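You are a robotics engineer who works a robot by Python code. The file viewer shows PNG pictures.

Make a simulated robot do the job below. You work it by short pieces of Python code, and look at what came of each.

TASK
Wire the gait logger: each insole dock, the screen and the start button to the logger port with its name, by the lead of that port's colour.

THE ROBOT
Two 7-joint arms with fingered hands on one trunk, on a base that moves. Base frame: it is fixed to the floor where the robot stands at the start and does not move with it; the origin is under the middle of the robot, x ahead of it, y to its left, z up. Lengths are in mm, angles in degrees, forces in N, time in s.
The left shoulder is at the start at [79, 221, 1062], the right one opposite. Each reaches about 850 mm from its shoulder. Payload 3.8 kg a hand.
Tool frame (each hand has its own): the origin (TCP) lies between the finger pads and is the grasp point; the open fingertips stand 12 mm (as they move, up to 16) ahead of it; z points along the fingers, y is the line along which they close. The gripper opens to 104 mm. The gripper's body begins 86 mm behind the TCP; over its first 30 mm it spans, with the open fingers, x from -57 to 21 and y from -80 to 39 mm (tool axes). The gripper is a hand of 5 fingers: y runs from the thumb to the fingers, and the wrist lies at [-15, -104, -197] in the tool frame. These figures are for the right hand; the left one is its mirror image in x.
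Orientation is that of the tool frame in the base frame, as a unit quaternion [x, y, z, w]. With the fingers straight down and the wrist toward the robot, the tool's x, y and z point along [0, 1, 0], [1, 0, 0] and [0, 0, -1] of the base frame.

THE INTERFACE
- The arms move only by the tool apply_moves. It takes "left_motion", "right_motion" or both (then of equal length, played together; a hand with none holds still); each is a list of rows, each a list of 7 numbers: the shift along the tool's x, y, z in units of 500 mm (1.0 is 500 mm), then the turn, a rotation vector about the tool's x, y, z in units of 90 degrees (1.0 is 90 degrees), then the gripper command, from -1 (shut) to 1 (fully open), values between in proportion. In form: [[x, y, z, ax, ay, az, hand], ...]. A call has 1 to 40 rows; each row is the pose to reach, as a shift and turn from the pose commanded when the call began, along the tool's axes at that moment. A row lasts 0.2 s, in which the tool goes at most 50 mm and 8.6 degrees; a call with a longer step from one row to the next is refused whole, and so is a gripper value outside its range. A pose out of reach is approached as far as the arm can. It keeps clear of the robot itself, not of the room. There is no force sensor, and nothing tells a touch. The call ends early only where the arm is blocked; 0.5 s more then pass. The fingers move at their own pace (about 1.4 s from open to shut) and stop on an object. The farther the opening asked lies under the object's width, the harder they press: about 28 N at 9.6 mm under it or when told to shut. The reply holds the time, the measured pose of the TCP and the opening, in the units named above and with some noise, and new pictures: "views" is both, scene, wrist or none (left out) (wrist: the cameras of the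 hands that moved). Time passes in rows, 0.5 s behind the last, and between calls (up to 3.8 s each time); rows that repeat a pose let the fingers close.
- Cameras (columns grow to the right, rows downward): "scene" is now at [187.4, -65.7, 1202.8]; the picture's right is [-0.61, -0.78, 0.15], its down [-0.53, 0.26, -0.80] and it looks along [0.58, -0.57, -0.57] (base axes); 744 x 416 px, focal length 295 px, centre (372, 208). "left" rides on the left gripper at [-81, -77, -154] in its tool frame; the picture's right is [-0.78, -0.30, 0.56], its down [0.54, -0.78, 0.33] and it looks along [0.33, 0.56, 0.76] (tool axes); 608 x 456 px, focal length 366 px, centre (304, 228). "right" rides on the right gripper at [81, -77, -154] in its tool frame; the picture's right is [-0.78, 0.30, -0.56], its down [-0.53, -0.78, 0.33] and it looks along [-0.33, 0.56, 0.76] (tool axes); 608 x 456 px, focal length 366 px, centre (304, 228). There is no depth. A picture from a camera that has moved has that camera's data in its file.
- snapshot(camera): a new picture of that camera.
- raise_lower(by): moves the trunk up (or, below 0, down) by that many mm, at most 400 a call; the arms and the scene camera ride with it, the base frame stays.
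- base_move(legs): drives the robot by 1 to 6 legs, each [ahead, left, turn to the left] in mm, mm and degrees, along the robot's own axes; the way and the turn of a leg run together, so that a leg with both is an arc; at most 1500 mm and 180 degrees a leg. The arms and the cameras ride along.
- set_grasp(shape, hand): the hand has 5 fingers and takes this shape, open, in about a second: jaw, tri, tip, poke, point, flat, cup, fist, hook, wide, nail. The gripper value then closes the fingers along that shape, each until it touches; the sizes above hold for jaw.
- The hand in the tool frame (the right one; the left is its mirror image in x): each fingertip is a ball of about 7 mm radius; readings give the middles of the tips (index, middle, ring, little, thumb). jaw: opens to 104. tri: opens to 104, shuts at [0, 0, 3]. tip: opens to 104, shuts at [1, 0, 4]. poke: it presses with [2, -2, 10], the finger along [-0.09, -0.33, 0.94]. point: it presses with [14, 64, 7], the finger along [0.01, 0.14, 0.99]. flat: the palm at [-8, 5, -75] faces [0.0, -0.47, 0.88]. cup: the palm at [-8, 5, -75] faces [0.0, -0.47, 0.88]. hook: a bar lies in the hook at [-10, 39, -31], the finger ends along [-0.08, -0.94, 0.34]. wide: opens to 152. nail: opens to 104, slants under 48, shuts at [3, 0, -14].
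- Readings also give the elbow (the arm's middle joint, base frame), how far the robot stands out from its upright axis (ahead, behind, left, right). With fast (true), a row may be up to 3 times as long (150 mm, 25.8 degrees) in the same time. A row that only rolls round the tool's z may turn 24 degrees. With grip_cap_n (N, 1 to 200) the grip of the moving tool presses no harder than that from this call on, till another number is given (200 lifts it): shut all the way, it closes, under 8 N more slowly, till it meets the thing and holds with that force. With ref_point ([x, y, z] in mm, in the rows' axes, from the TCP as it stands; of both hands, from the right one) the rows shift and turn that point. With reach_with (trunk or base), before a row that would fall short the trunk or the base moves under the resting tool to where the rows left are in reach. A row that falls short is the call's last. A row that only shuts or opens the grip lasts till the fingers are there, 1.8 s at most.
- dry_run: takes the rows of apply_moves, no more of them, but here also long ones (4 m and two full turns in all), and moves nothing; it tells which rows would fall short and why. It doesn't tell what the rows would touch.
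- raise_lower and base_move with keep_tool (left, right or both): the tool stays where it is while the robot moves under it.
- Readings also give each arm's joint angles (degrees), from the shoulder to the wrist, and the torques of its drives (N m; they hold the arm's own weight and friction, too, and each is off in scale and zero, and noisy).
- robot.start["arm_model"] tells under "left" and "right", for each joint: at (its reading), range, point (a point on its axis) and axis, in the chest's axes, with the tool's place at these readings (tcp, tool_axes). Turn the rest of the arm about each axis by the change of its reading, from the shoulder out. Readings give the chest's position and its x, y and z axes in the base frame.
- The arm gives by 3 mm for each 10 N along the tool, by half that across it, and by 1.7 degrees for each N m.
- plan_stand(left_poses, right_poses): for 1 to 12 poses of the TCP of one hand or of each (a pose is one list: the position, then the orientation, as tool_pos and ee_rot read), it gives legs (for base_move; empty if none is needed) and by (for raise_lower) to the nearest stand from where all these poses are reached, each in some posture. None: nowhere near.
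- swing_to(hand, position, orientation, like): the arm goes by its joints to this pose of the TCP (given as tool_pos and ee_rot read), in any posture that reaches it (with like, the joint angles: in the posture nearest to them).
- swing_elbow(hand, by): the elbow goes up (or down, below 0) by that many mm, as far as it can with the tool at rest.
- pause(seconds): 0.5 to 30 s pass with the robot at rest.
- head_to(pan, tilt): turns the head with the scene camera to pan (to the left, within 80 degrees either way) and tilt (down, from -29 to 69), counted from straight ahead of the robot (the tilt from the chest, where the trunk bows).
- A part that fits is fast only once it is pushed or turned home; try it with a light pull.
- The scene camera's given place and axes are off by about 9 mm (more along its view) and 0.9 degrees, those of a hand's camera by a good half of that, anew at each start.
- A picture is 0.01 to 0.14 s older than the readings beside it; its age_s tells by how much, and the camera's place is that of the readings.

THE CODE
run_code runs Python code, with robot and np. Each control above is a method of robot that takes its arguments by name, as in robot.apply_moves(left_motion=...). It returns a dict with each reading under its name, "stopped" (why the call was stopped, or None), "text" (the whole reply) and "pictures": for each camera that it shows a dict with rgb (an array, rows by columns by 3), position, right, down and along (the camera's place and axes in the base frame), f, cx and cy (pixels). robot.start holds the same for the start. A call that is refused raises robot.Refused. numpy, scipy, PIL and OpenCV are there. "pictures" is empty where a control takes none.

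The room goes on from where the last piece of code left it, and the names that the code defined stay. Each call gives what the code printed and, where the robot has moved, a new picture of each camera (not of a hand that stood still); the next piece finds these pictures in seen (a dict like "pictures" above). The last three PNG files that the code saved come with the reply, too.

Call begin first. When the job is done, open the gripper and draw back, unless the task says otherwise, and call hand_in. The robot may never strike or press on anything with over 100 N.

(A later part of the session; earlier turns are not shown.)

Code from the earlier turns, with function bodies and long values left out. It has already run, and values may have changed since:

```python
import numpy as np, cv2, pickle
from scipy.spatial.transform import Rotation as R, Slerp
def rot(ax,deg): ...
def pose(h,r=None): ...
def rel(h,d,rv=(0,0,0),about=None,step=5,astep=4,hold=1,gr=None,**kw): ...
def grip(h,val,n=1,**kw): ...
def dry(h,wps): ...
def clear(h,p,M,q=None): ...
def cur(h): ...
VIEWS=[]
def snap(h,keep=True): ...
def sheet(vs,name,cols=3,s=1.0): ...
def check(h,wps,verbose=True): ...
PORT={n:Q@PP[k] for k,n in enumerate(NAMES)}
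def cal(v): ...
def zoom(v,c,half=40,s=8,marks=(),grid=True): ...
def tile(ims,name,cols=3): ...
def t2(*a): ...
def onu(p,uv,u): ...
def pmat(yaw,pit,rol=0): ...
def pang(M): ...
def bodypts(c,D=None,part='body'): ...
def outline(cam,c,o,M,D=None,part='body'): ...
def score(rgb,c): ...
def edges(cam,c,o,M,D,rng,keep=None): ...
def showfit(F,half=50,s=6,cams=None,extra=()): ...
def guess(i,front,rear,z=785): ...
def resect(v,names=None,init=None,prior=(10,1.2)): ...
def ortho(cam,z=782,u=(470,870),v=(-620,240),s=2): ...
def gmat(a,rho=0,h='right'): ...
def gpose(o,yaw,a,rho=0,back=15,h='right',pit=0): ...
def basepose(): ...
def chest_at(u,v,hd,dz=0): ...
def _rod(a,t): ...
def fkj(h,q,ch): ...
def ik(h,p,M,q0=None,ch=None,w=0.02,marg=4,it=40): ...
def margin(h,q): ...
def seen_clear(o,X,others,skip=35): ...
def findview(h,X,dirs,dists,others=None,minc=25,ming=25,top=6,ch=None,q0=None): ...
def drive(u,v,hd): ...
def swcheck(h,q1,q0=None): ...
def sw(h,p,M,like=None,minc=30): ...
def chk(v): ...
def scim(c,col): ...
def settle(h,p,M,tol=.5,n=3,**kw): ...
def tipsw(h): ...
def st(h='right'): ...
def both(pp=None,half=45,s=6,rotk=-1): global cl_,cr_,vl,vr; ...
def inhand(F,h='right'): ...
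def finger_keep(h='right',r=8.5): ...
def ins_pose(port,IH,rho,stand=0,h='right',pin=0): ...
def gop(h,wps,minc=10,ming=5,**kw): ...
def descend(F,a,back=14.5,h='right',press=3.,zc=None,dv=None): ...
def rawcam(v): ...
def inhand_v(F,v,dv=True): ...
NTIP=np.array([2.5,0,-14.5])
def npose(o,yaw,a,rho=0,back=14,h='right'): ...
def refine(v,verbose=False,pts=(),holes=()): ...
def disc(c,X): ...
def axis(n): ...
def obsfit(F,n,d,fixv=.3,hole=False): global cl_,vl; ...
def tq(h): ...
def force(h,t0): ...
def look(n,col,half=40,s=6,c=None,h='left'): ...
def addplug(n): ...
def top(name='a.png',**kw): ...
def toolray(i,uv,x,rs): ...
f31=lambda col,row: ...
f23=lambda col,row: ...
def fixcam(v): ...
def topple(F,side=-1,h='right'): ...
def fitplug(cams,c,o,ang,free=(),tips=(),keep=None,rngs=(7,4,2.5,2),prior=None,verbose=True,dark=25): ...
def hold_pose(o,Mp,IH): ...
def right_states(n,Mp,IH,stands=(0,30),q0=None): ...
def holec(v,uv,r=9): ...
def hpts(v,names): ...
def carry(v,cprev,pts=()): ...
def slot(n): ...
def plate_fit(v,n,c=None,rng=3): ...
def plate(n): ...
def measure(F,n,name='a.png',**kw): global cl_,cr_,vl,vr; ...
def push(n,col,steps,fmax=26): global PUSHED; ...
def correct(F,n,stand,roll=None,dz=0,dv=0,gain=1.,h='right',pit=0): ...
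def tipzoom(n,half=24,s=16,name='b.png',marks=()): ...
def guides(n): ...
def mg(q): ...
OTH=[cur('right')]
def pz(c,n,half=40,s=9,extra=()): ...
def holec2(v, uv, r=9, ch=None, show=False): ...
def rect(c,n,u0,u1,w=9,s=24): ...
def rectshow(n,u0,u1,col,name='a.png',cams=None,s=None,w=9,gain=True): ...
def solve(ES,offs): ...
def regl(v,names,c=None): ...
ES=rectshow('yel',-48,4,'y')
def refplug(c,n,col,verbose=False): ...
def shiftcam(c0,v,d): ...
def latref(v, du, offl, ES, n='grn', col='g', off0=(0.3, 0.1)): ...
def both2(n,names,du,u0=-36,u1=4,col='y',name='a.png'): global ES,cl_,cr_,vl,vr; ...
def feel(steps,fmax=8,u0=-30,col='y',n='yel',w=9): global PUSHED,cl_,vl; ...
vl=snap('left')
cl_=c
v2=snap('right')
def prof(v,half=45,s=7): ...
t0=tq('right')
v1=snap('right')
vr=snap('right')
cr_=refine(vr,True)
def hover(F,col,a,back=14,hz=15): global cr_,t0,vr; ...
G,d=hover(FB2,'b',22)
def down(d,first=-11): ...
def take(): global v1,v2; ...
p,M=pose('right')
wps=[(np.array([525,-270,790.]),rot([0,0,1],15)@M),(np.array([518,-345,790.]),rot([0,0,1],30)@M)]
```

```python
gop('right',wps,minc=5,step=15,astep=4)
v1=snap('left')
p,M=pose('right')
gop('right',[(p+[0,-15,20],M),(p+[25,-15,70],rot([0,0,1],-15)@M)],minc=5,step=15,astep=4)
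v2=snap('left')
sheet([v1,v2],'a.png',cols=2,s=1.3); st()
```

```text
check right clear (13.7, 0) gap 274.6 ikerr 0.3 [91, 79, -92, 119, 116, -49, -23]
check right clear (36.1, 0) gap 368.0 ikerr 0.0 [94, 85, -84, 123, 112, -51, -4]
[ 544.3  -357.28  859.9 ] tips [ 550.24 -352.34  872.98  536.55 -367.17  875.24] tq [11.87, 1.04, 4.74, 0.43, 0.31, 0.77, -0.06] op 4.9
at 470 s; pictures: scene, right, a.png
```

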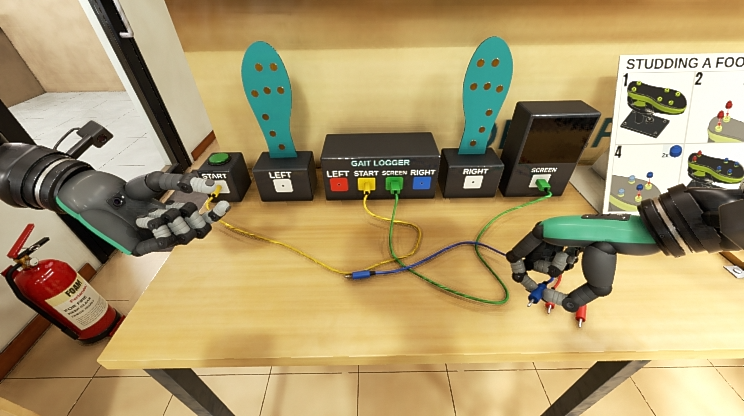

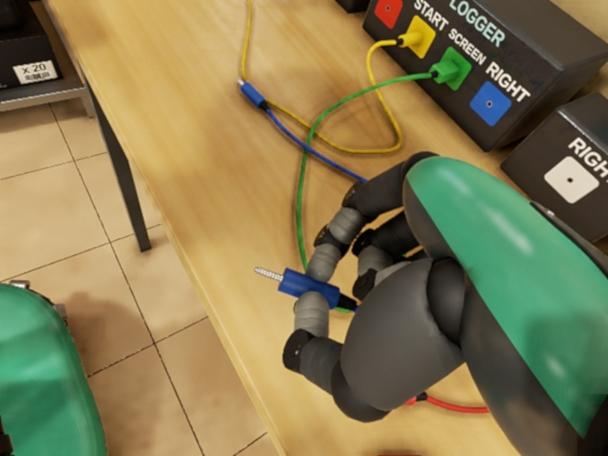

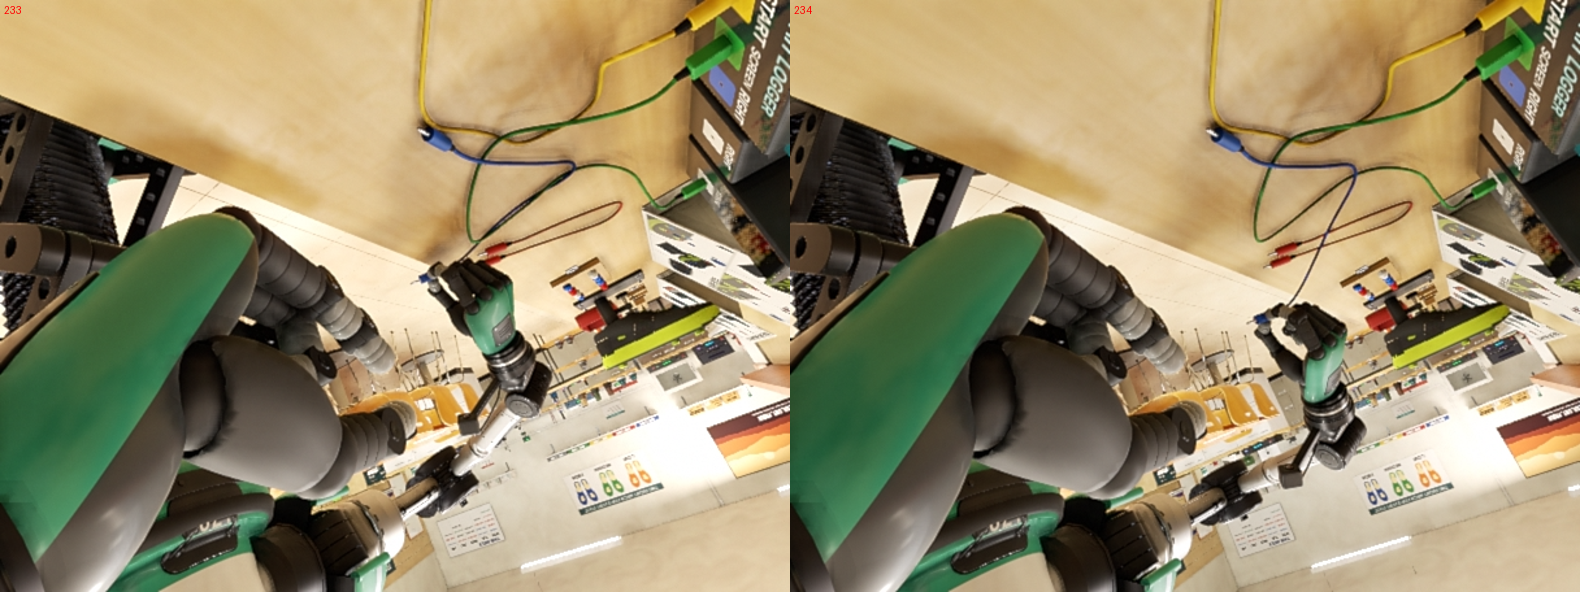

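```python
a=22; rho=30
IH=(NTIP+gmat(a).T@np.array([15,0,-2.5]),gmat(a).T)
p,M=pose('right')
_,M90=npose(np.array([0,0,0.]),80,a)
gop('right',[(np.array([590,-270,870.]),M90)],step=20,astep=5)
drive(180,-135,0)
p,M=pose('right')
pi_,Mi=ins_pose(PORT['blu'],IH,rho,30,pin=14)
sl=Slerp([0,1],R.from_matrix([M,Mi]))
wps=[(np.array([720,-265,860.]),sl(.55).as_matrix()),(pi_+[-20,-5,12],sl(.95).as_matrix()),(pi_,Mi)]
print(pi_); print(check('right',wps)); print(dry('right',wps)[:100])
```

```text
check right clear (86.7, 0) gap 259.6 ikerr 0.1 [94, 66, -83, 137, 50, -67, 94]
OFF right [ 589.91 -273.2   868.7 ] err [-0.09 -3.2  -1.3 ] 0.7

base [ 179.62 -135.95   -0.24]
[ 792.05 -262.37  813.82]
check right clear (27.7, 1) gap 254.3 ikerr 0.0 [90, 38, -79, 96, 59, -91, 158]
(27.7, 254.3, np.float64(0.02514659319805725))
every row is in reach
right fingertips at the last pose, as now bent (base frame): [[655.0, -523.0,
at 474 s; pictures: scene, right, left
```

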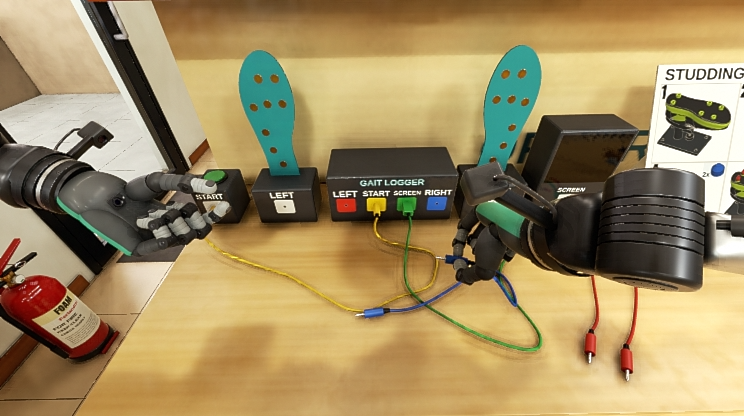

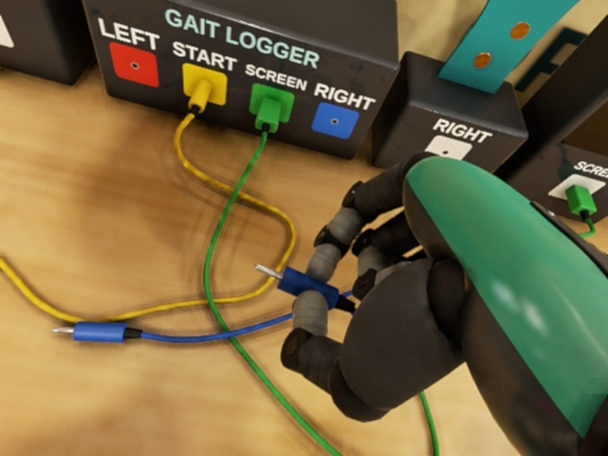

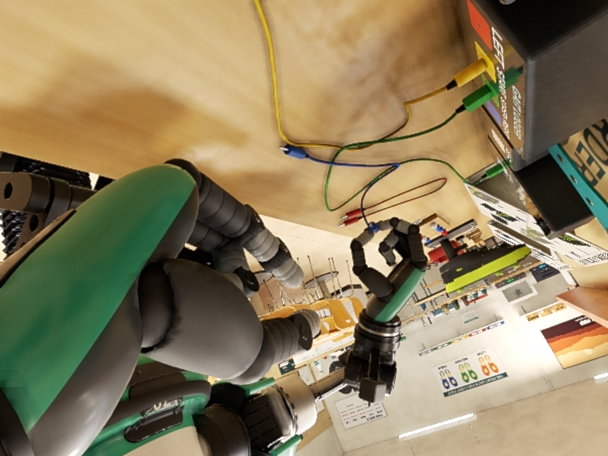

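```python
gop('right',wps,minc=5,step=20,astep=5)
st(); print(cur('right'))
def obs_search(n,seeds=([62,25,-49,87,94,-69,122],[47,26,-37,100,30,-21,-29],[85,39,-71,102,48,-27,-52]),azs=(-55,-65,-75),els=(10,20,30),dists=(160,185,210),top=5,pin=0):
    global OTH
    OTH=[cur('right')]
    p,M=pose('right'); pi_=p+[PORT[n][0]-(p+M@IH[0])[0],0,0]
    qi,e=ik('right',pi_,M,w=0.005); OTH.append(('right',pi_,M,qi)); print('home q',qi.round(),e,clear('right',pi_,M,qi))
    out=[]
    for q0_ in seeds:
        print('seed',q0_); out.append(findview('left',PORT[n]+[-5,0,0],[(az,el) for az in azs for el in els],list(dists),others=OTH,top=top,minc=15,ming=18,q0=q0_))
    return out
allr=obs_search('blu')
```

```text
check right clear (27.7, 1) gap 254.3 ikerr 0.0 [90, 38, -79, 96, 59, -91, 158]
[ 792.07 -263.02  815.4 ] tips [ 792.26 -276.21  822.92  790.12 -259.9   834.45] tq [21.6, -0.45, 4.72, 1.47, -0.32, -0.02, -0.07] op 4.8
('right', array([ 792.07, -263.02,  815.4 ]), array([[ 0.93,  0.01,  0.37],
       [-0.18, -0.87,  0.46],
       [ 0.32, -0.5 , -0.8 ]]), [89.9, 37.4, -79.3, 95.5, 59.7, -90.6, 157.6])
home q [ 91.  32. -79.  83.  60. -88. 151.] 0.034935536053857914 (6.6, 0)
seed [62, 25, -49, 87, 94, -69, 122]
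14.4 [ 712.82 -247.23  855.56] [60, 25, -51, 92, 88, -63, 132] (-75, 30, 210, (510, 110), 33.4, 22.9)
11.9 [ 713.62 -247.09  858.64] [53, 24, -47, 92, 94, -57, 127] (-75, 20, 210, (510, 110), 23.5, 25.0)
-4.9 [ 743.67 -246.57  830.18] [65, 21, -55, 91, 72, -69, 160] (-75, 30, 210, (500, 250), 20.4, 18.8)
-17.0 [ 743.45 -239.81  820.48] [53, -8, -24, 83, 38, -106, 168] (-75, 30, 210, (510, 370), 25.0, 21.3)
-21.0 [ 740.92 -253.31  814.55] [45, -17, -20, 88, 20, -105, 168] (-65, 30, 210, (510, 370), 18.4, 19.4)
seed [47, 26, -37, 100, 30, -21, -29]
9.3 [ 911.59 -197.74  917.23] [81, 21, -64, 75, 66, -28, -51] (-55, 30, 210, (510, 110), 18.9, 37.1)
7.1 [ 881.74 -213.69  941.9 ] [99, 25, -103, 65, 29, 39, -15] (-75, 10, 210, (510, 110), 24.2, 34.0)
6.2 [ 883.29 -200.93  934.54] [95, 31, -97, 77, 42, 22, -25] (-65, 10, 210, (510, 110), 20.4, 34.1)
5.8 [ 911.21 -201.73  920.39] [112, 22, -119, 70, 55, 21, -6] (-65, 20, 210, (510, 110), 18.0, 47.1)
4.7 [ 892.71 -218.12  939.73] [112, 24, -116, 75, 52, 20, -19] (-65, 20, 210, (510, 110), 37.1, 22.1)
seed [85, 39, -71, 102, 48, -27, -52]
12.7 [ 911.59 -197.74  917.23] [84, 22, -69, 75, 68, -26, -49] (-55, 30, 210, (510, 110), 18.9, 37.1)
10.7 [ 911.21 -201.73  920.39] [75, 21, -57, 70, 109, -26, -105] (-65, 20, 210, (510, 110), 18.0, 47.1)
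8.7 [ 892.71 -218.12  939.73] [75, 21, -57, 75, 108, -27, -117] (-65, 20, 210, (510, 110), 37.1, 22.1)
8.4 [ 883.29 -200.93  934.54] [102, 29, -107, 77, 56, 26, -34] (-65, 10, 210, (510, 110), 20.4, 34.1)
8.1 [ 919.65 -215.64  922.62] [87, 18, -68, 64, 103, -30, -90] (-65, 30, 210, (510, 110), 24.2, 28.4)
at 479 s; pictures: scene, right
```

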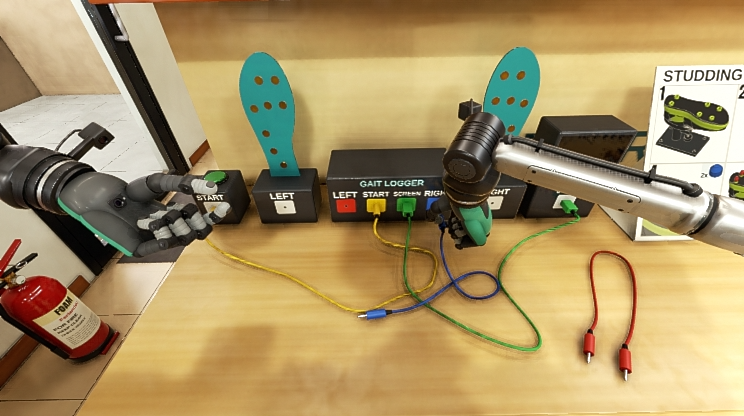

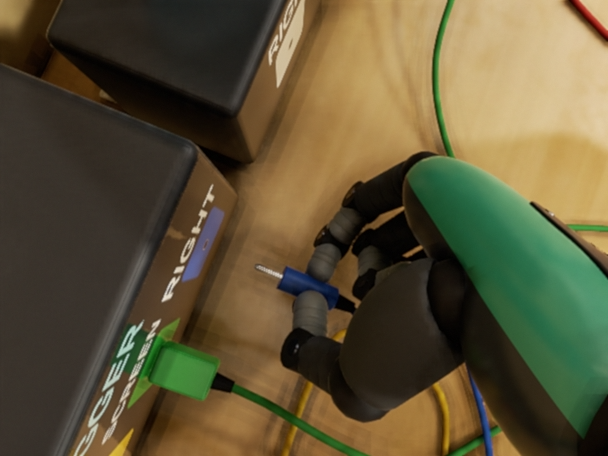

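```python
_,plo,Mlo,qlo,info=allr[0][1]; print(info)
gop('left',[(plo+[-40,120,60],Mlo),(plo,Mlo)],minc=15,ming=15,step=30)
print(cur('left'))
def meas(n,col,F=None,u0=-62,lh=None,rh=None):
    global vl,vr,cl_,cr_,ES
    vl=snap('left'); vr=snap('right')
    cl_=plate_fit(vl,n,refine(vl)); cr_=plate_fit(vr,n,refine(vr))
    p,M=pose('right'); o=p+M@IH[0] if F is None else F['o']
    F=fitplug([cl_,cr_],col,o,[0,0,0],prior=[3,3,3,10,10,1],keep=finger_keep())
    print('tip rel',(F['tip']-PORT[n]).round(2))
    ES=rectshow(n,u0,4,col)
    tile(showfit(F,half=50,s=7,extra=[]),'b.png',cols=2)
    return F
F=meas('blu','b')
```

```text
(-75, 20, 210, (510, 110), 23.5, 25.0)
check left clear (23.5, 8) gap 25.0 ikerr 0.0 [63, 31, -61, 92, 107, -47, 124]
('left', array([ 712.22, -246.34,  857.2 ]), array([[-1.  , -0.02,  0.03],
       [-0.02, -0.23, -0.97],
       [ 0.03, -0.97,  0.23]]), [63.6, 31.4, -61.8, 92.3, 107.3, -46.9, 124.1])
plate blu 55 shift [-0.44  0.03  0.33]
plate blu 64 shift [ 0.19 -1.16  1.43]
fit b o [ 807.66 -268.13  826.87] ang [-3.    3.72  0.  ] n [36, 50] med 0.29 sd [0.11 0.14 0.17 0.53 0.66 0.  ]
tip rel [-26.33  -0.55   3.67]
at 482 s; pictures: scene, left, a.png, b.png
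```

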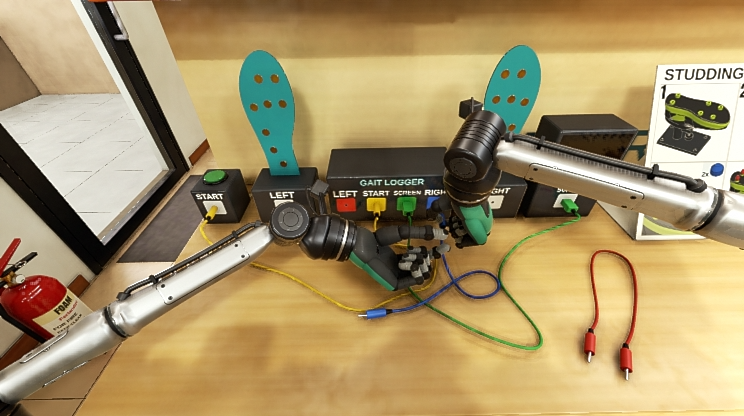

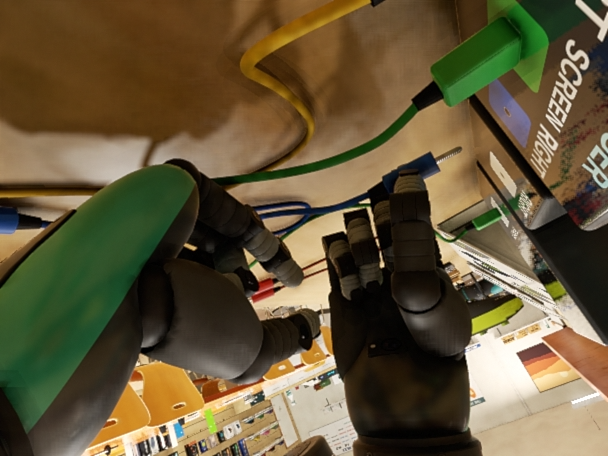

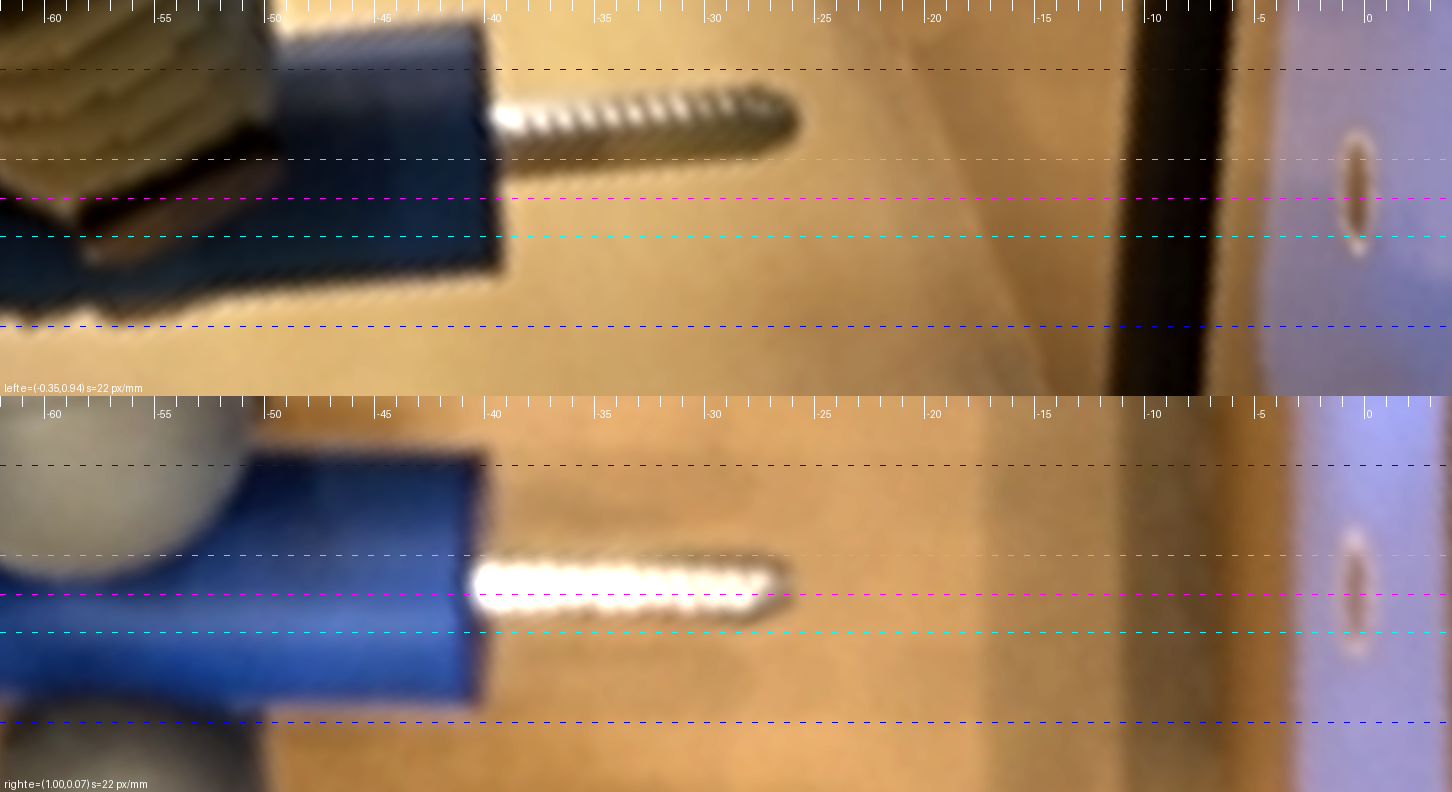

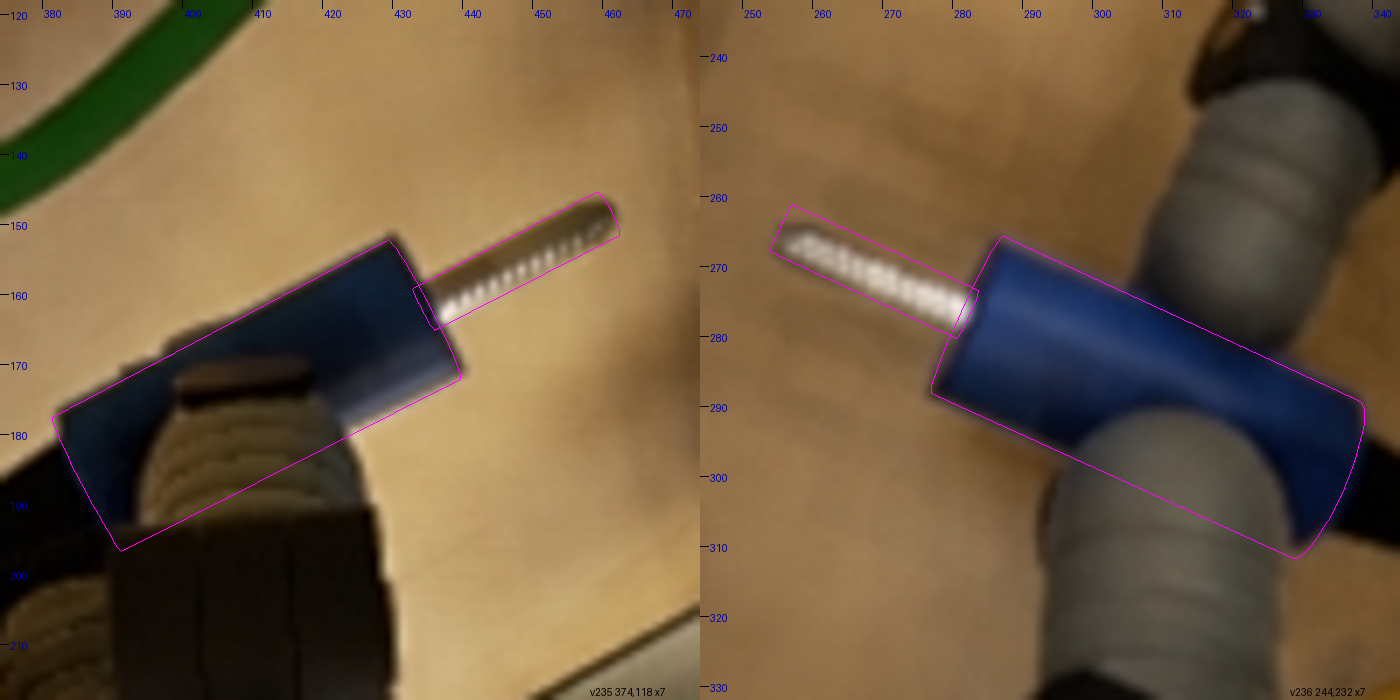

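```python
def fix(n,offs,slopes,stand,new,step=4):
    o=solve(ES,offs); s_=solve(ES,slopes); tip=PORT[n]+[-stand,o[0],o[1]]
    print('offset v,z',o.round(2),'yaw,pit',s_.round(1))
    rel('right',[stand-new,-o[0],-o[1]],rv=[0,s_[1],-s_[0]],about=tip,step=step,hold=2)
fix('blu',[3.2,.3],[3.8,-.8],26,7)
def re2(n,col,u0=-40,both=True,name='a.png'):
    global vl,vr,cl_,cr_,ES
    vl=snap('left'); vr=snap('right')
    c=dict(cl_); c['rgb']=vl['rgb']; c['id']=vl['id']; cl_=c
    try: cr_=plate_fit(vr,n,cal(vr))
    except Exception as ex: print('no plate',ex); cr_=cal(vr)
    ES=rectshow(n,u0,5,col,name)
re2('blu','b'); st()
```

```text
offset v,z [0.07 3.45] yaw,pit [-1.   3.7]
plate blu 37 shift [ 0.31  0.7  -0.14]
[ 810.58 -263.51  813.5 ] tips [ 811.32 -276.71  820.97  809.7  -260.43  832.64] tq [21.96, 0.73, 4.8, 1.94, -0.39, 0.07, 0.02] op 4.8
at 483 s; pictures: scene, right, a.png
```

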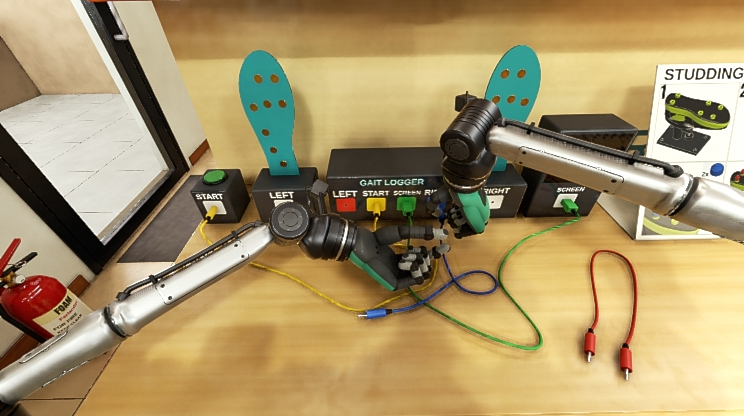

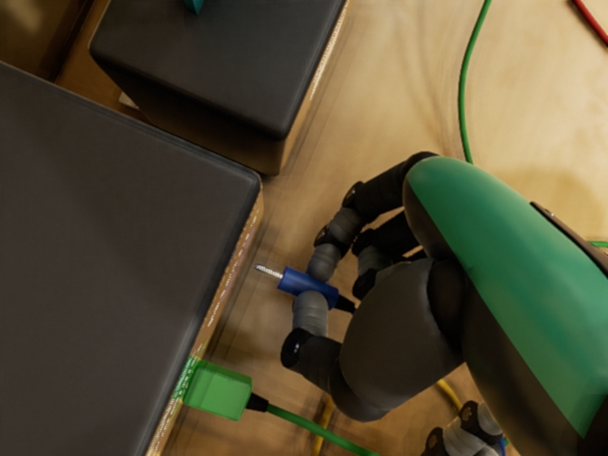

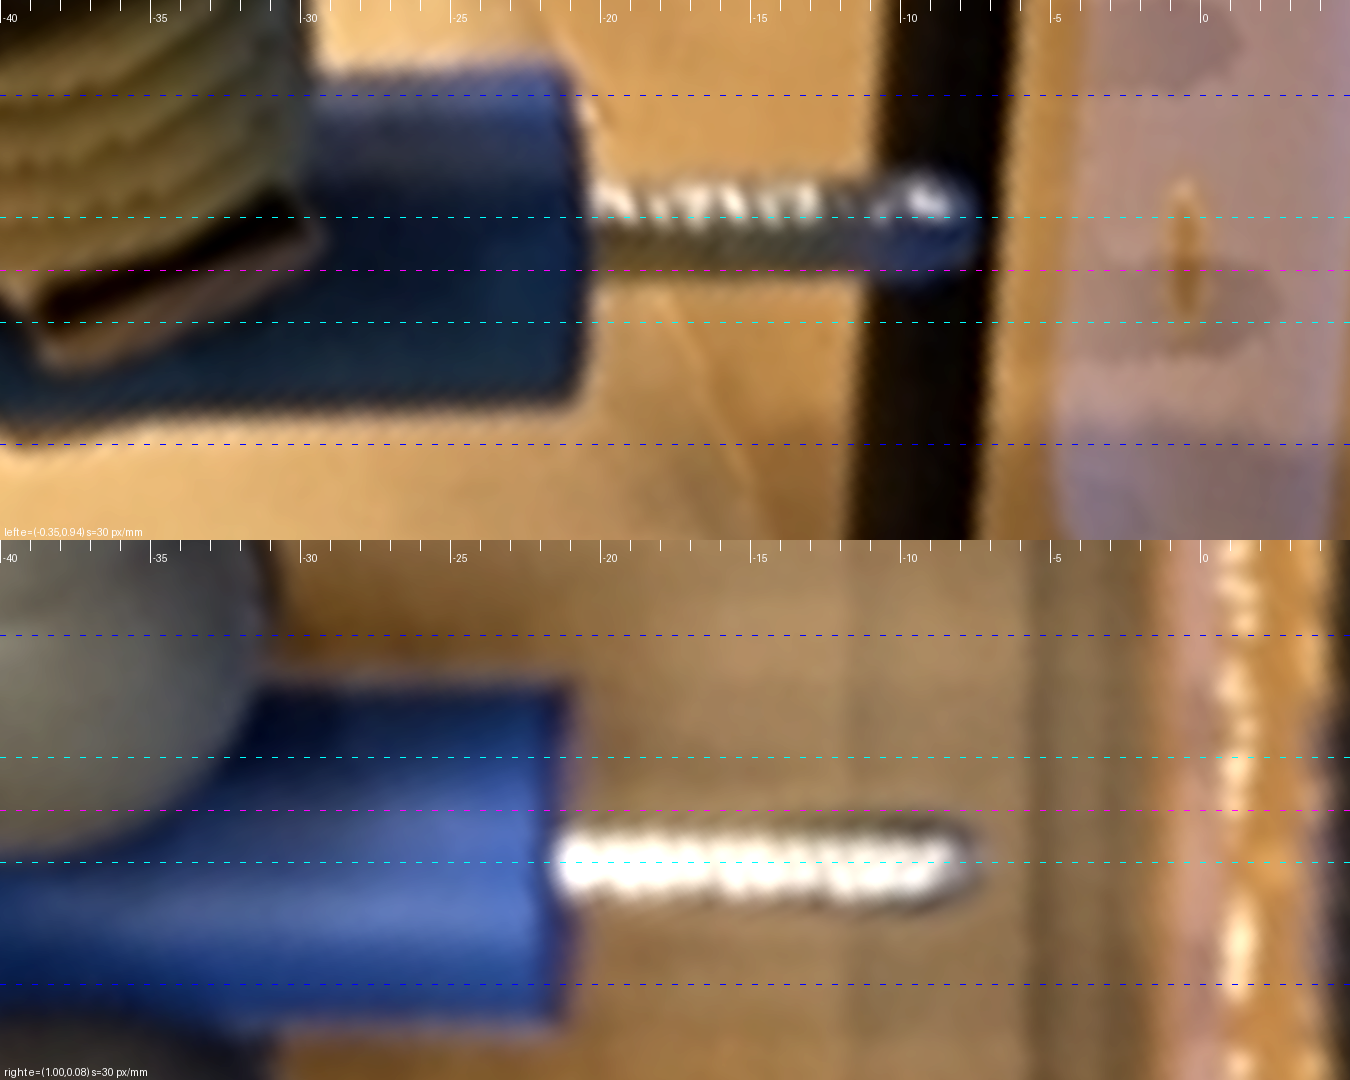

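```python
vprev=VIEWS[236]; CR0=plate_fit(vprev,'blu',refine(vprev))
REFN,REFC='grn','g'
G0=refplug(CR0,REFN,REFC,True)
def regref(v):
    c=cal(v)
    for k in range(2):
        G=refplug(c,REFN,REFC); dd=G0['o']-G['o']; c=shiftcam(c,v,[dd[0],dd[1],0])
    print('ref shift',(c['position']-cal(v)['position']).round(2)); return c
cr_=regref(vr)
ES=rectshow('blu',-40,5,'b')
tile([pz(cr_,'blu',half=60,s=6)]+showfit(refplug(cr_,REFN,REFC),half=60,s=6),'b.png',cols=2)
```

```text
plate blu 64 shift [ 0.19 -1.16  1.43]
fit g o [ 847.1  -210.61  824.03] ang [ 0.16  0.   -0.  ] n [79] med 0.23 sd [0.12 0.1  0.02 0.27 0.1  0.1 ]
ref shift [0.14 1.36 0.  ]
at 483 s; pictures: a.png, b.png
```

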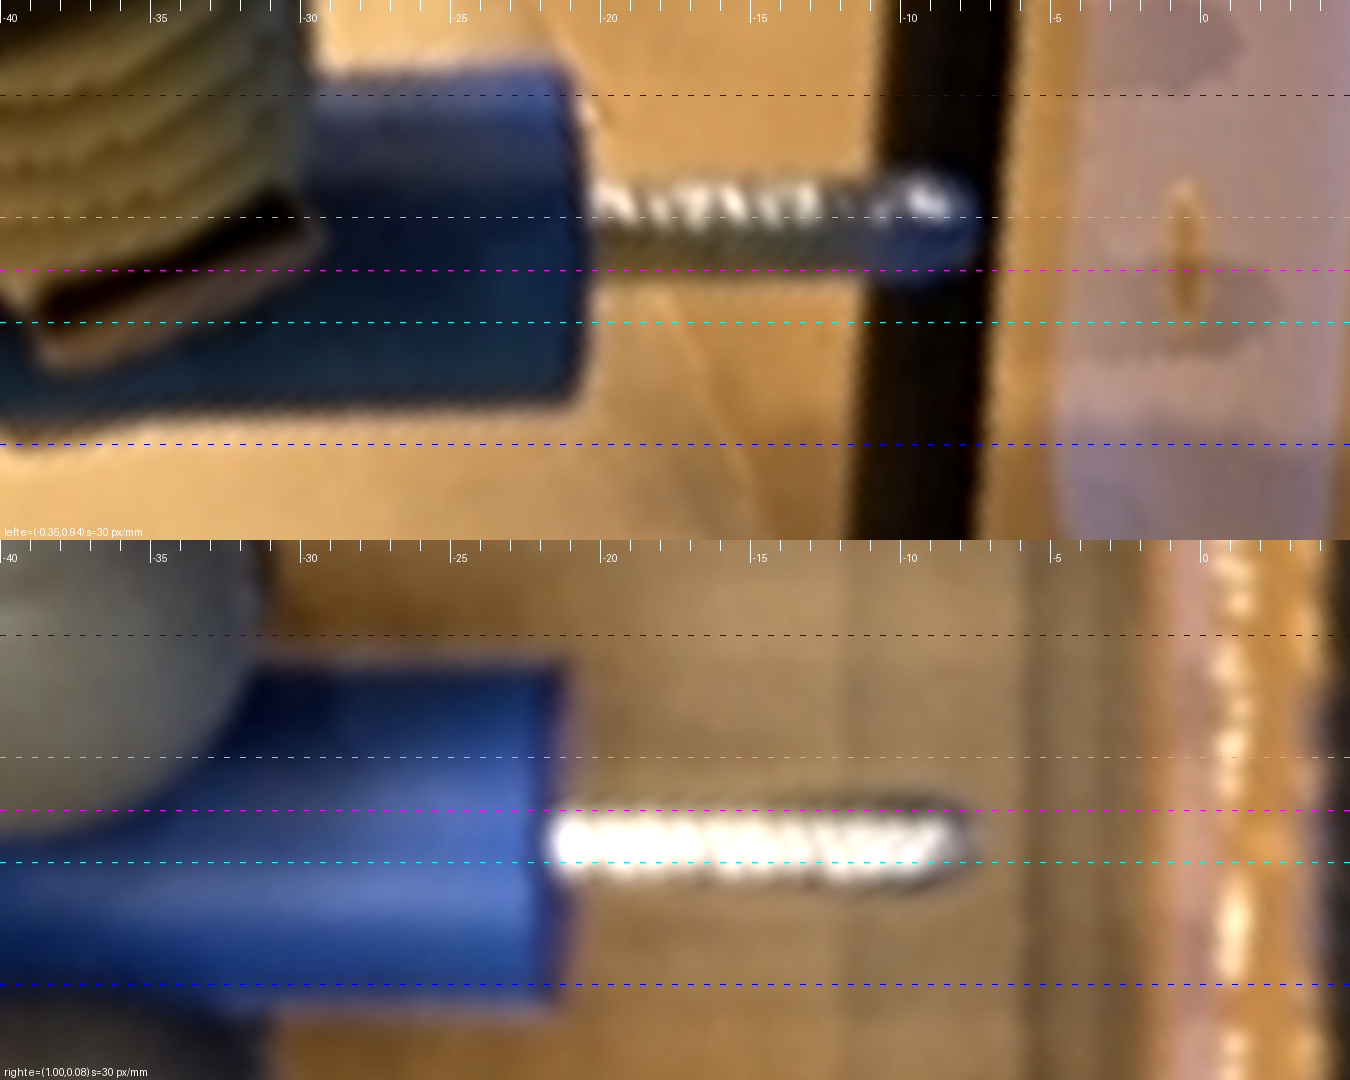

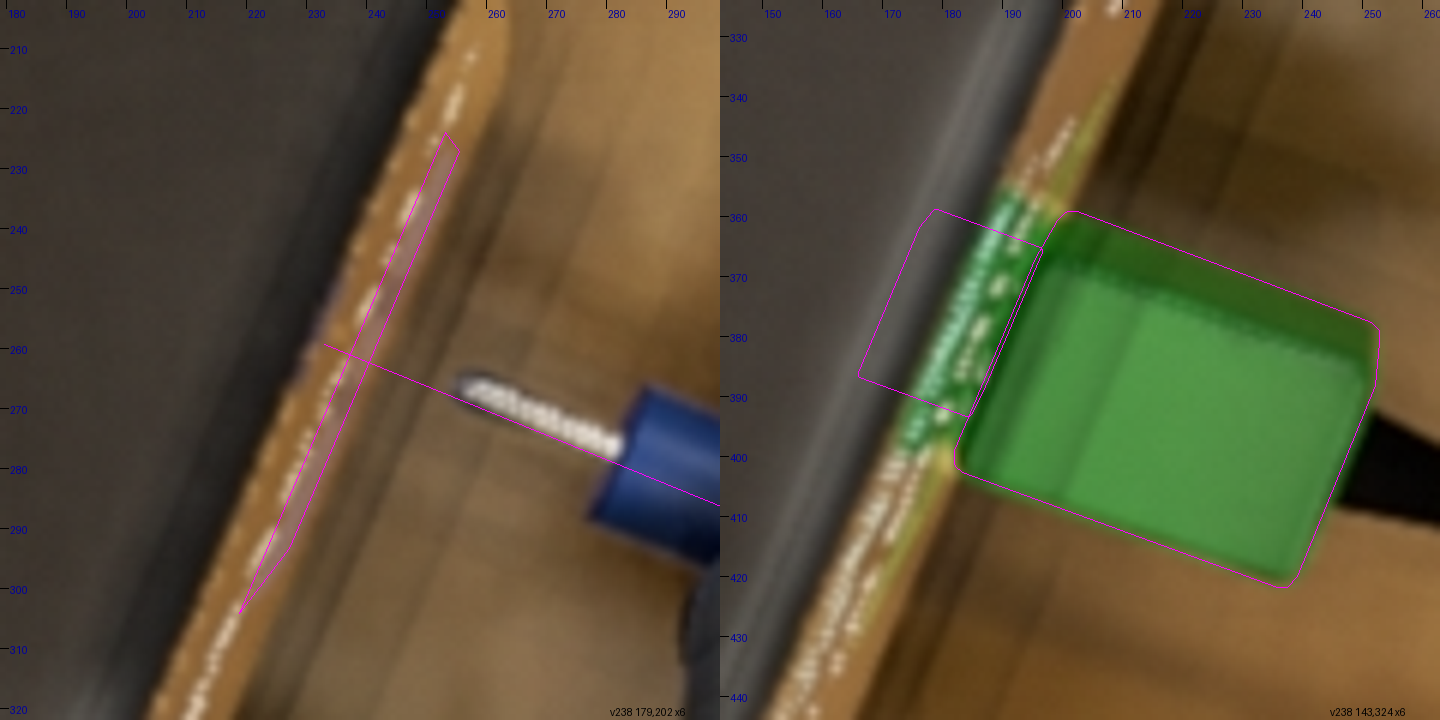

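```python
def camC(c): return np.c_[c['right'],c['down'],c['along']]
XC=camC(CR0).T@(PORT['blu']+[-26,.07,3.45]-CR0['position'])
def joint(n,v,offl):
    c=cal(v)
    for k in range(4):
        tip=c['position']+camC(c)@XC-PORT[n]; dz=(offl-ES[0]@tip)/ES[0][2]; c=shiftcam(c,v,[0,0,dz])
        G=refplug(c,REFN,REFC); dd=G0['o']-G['o']; c=shiftcam(c,v,[dd[0],dd[1],0])
    tip=c['position']+camC(c)@XC-PORT[n]; print('cam shift',(c['position']-cal(v)['position']).round(2),'tip',tip.round(2)); return c,tip
cr_,tip=joint('blu',vr,1.1)
rel('right',[-tip[0]-3.5,-tip[1],-tip[2]],step=2,hold=2)
vl=snap('left'); vr=snap('right'); c=dict(cl_); c['rgb']=vl['rgb']; cl_=c
cr_=regref(vr); ES=rectshow('blu',-30,5,'b')
```

```text
cam shift [0.35 0.69 1.66] tip [-7.03 -1.67  0.55]
ref shift [-0.45 -0.85  0.  ]
at 484 s; pictures: scene, right, a.png
```

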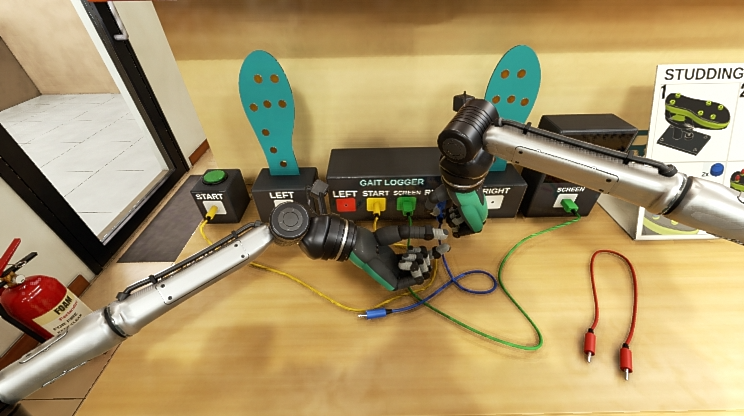

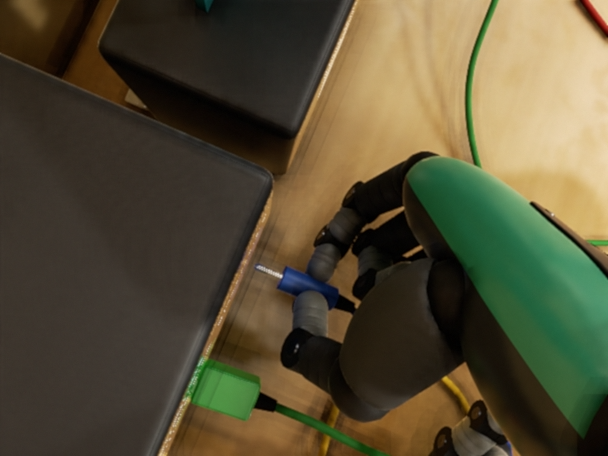

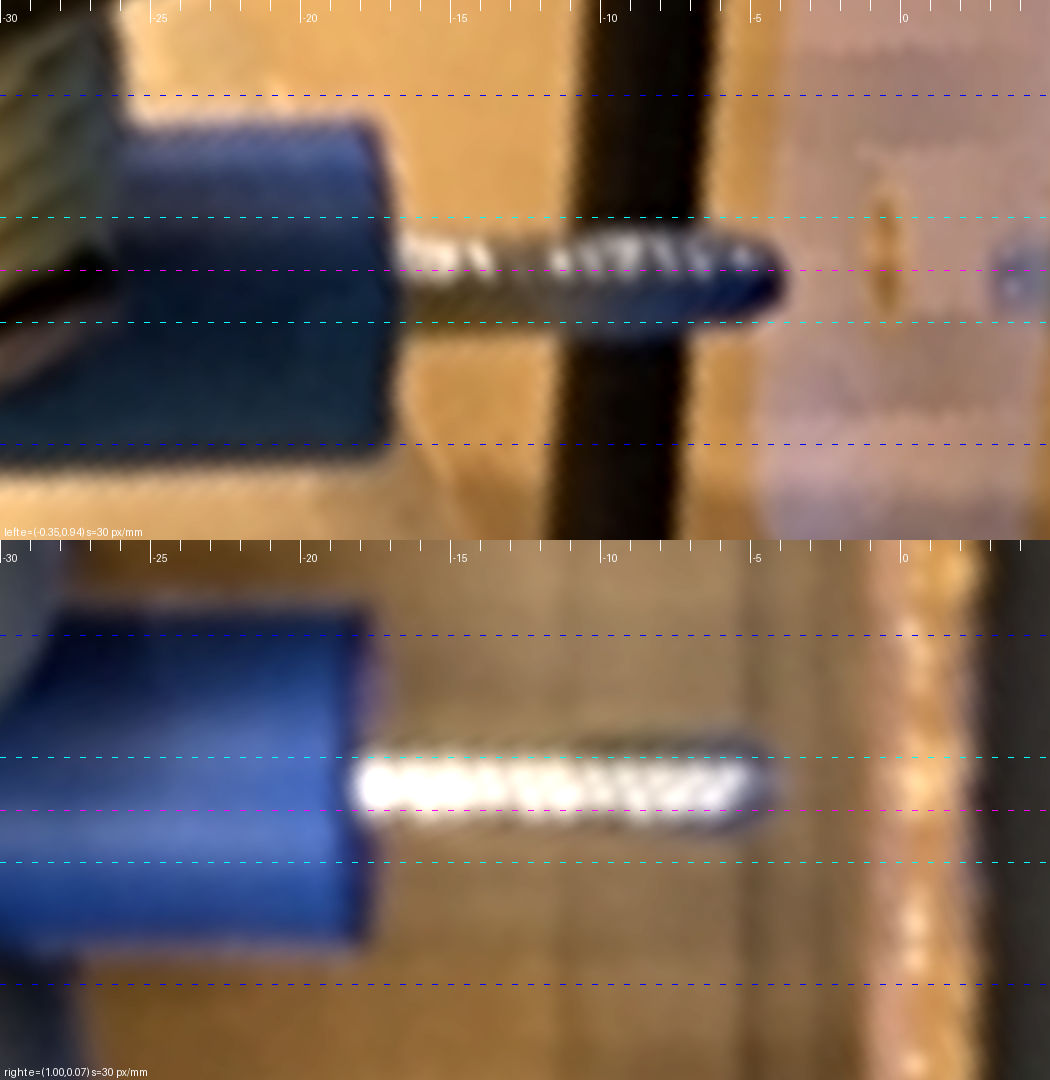

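```python
cr_,tip=joint('blu',vr,-0.7)
rel('right',[-tip[0]-1.8,-tip[1]*.8,-tip[2]*.8],step=2,hold=2)
vl=snap('left'); vr=snap('right'); c=dict(cl_); c['rgb']=vl['rgb']; cl_=c
cr_=regref(vr); ES=rectshow('blu',-30,5,'b')
for o_ in (-.5,0,.5): joint('blu',vr,o_)
```

```text
cam shift [-0.19 -1.57  1.85] tip [-3.62  0.31 -0.63]
ref shift [-0.06  0.47  0.  ]
cam shift [ 0.12 -0.03  1.26] tip [-2.37  0.47 -0.36]
cam shift [ 0.2  -0.2   1.73] tip [-2.29  0.3   0.11]
cam shift [ 0.26 -0.39  2.2 ] tip [-2.23  0.11  0.58]
at 485 s; pictures: scene, a.png
```

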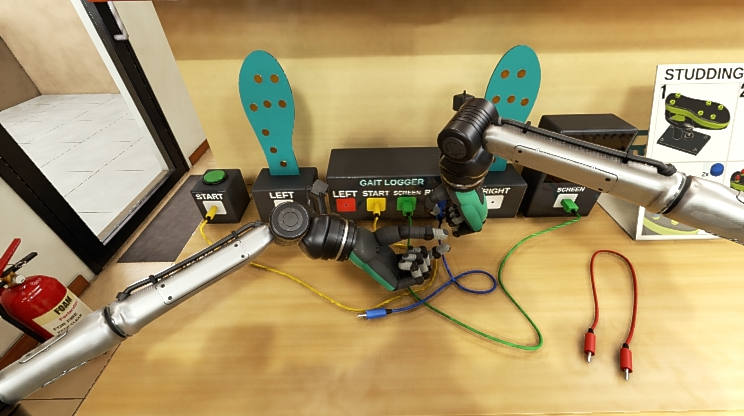

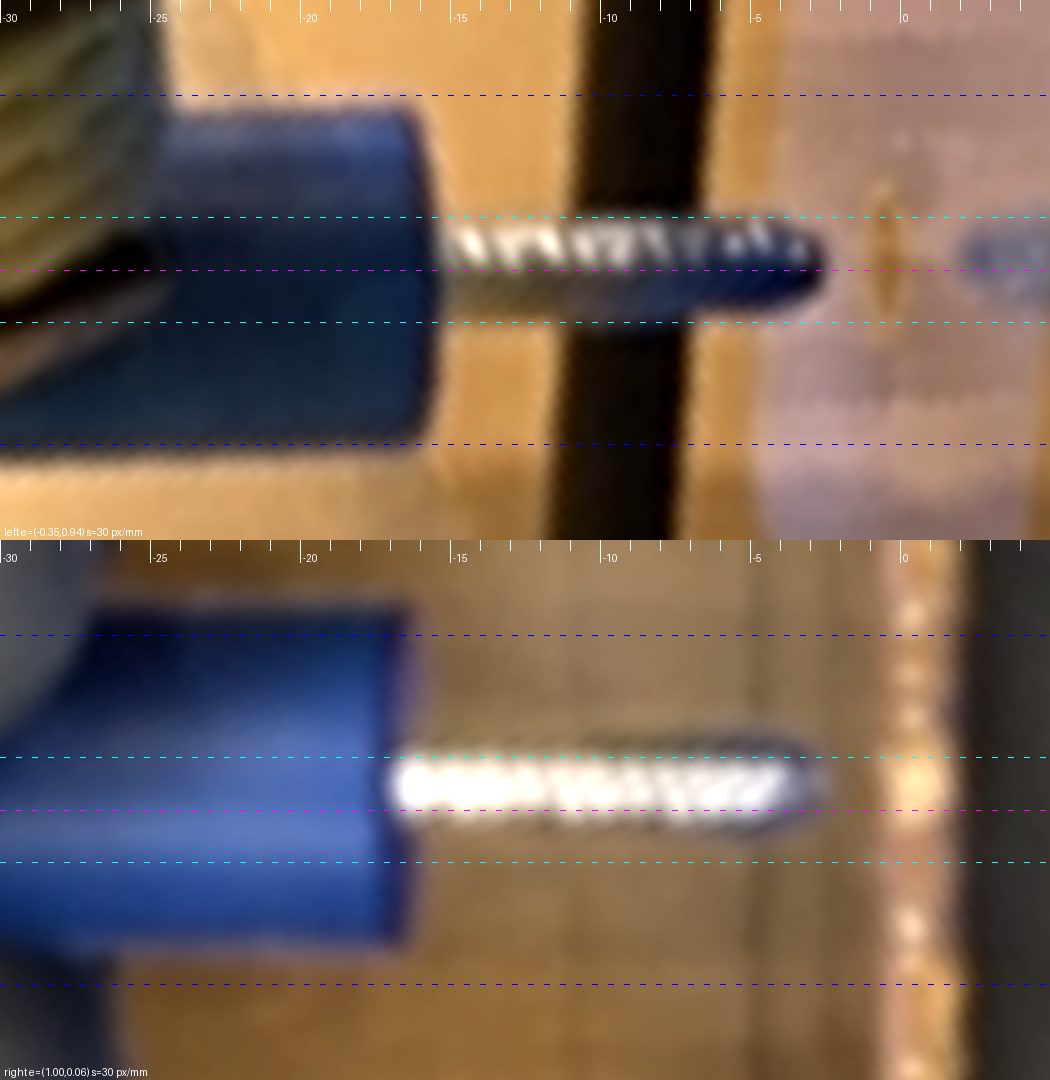

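```python
t0=tq('right'); PUSHED=np.zeros(3)
feel([[2,-0.3,0],[2,0,0],[2,0,0],[2,0,0.1]],fmax=7,col='b',n='blu')
```

```text
[ 2.  -0.3  0. ] [ 0.6  0.4 -1.1] [ 816.5 -261.7  812.4] op 4.9
[ 4.  -0.3  0. ] [0.5 0.6 1. ] [ 818.2 -262.7  813.8] op 4.9
[ 6.  -0.3  0. ] [1.5 0.9 1.1] [ 820.6 -263.   813.3] op 4.9
[ 8.  -0.3  0.1] [ 2.7 -0.2  0.5] [ 822.6 -262.1  812.7] op 4.6
at 488 s; pictures: scene, right, a.png
```

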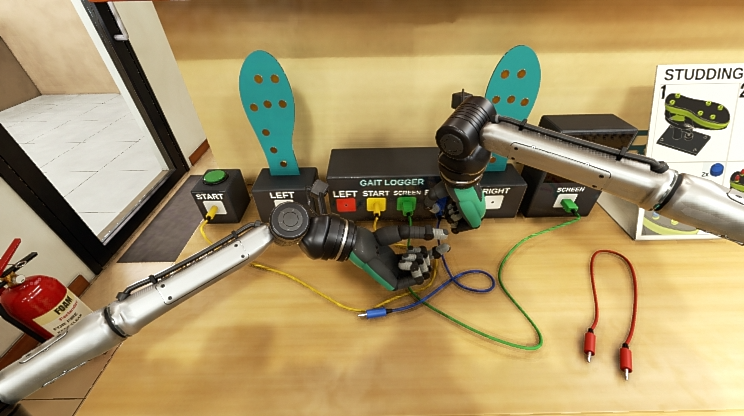

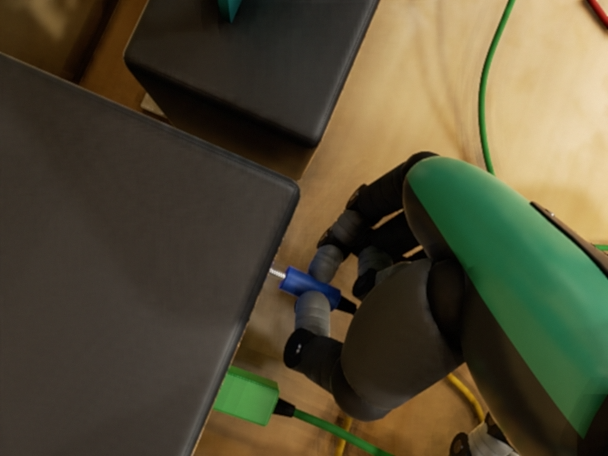

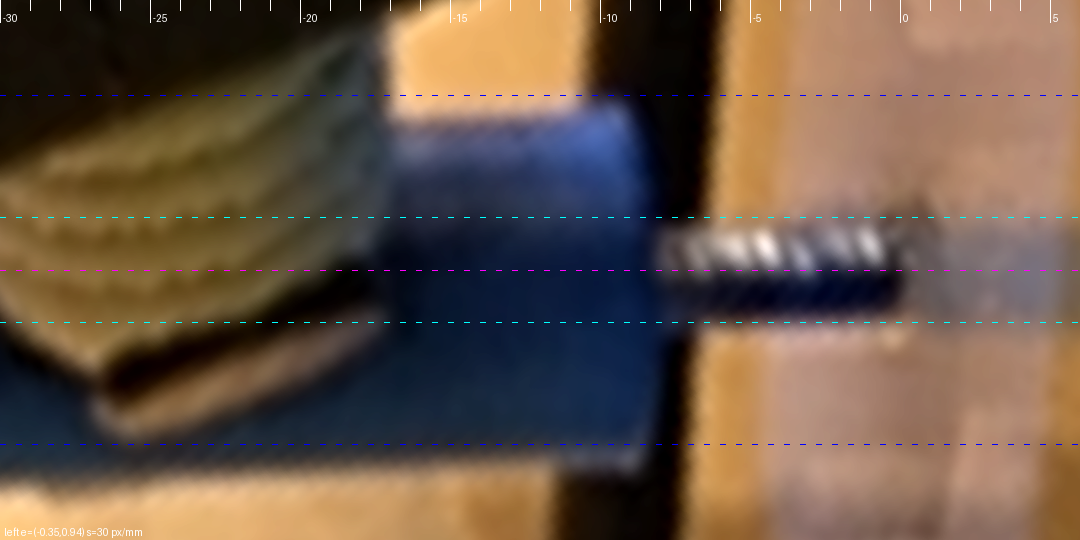

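```python
grip('right',-1,n=1,grip_cap_n=24)
feel([[2,0,0.2],[2,0,0.2],[2,0,0.2],[2,0,0.2],[2,0,0.2],[2,0,0.1]],fmax=17,col='b',n='blu')
```

```text
[10.  -0.3  0.3] [ 3.6 -0.5  0.1] [ 824.6 -261.2  813.1] op 3.9
[12.  -0.3  0.5] [ 4.7  0.1 -0.7] [ 825.1 -261.2  813. ] op 3.9
[14.  -0.3  0.7] [7.4 0.6 0.4] [ 827.3 -261.1  814.8] op 3.9
[16.  -0.3  0.9] [9.  0.3 0.9] [ 828.4 -263.1  814.4] op 3.9
[18.  -0.3  1.1] [11.5  1.1  0.8] [ 829.3 -263.2  816.2] op 3.9
[20.  -0.3  1.2] [9.7 1.9 0. ] [ 831.4 -263.7  814.6] op 4.4
at 493 s; pictures: scene, right, a.png
```

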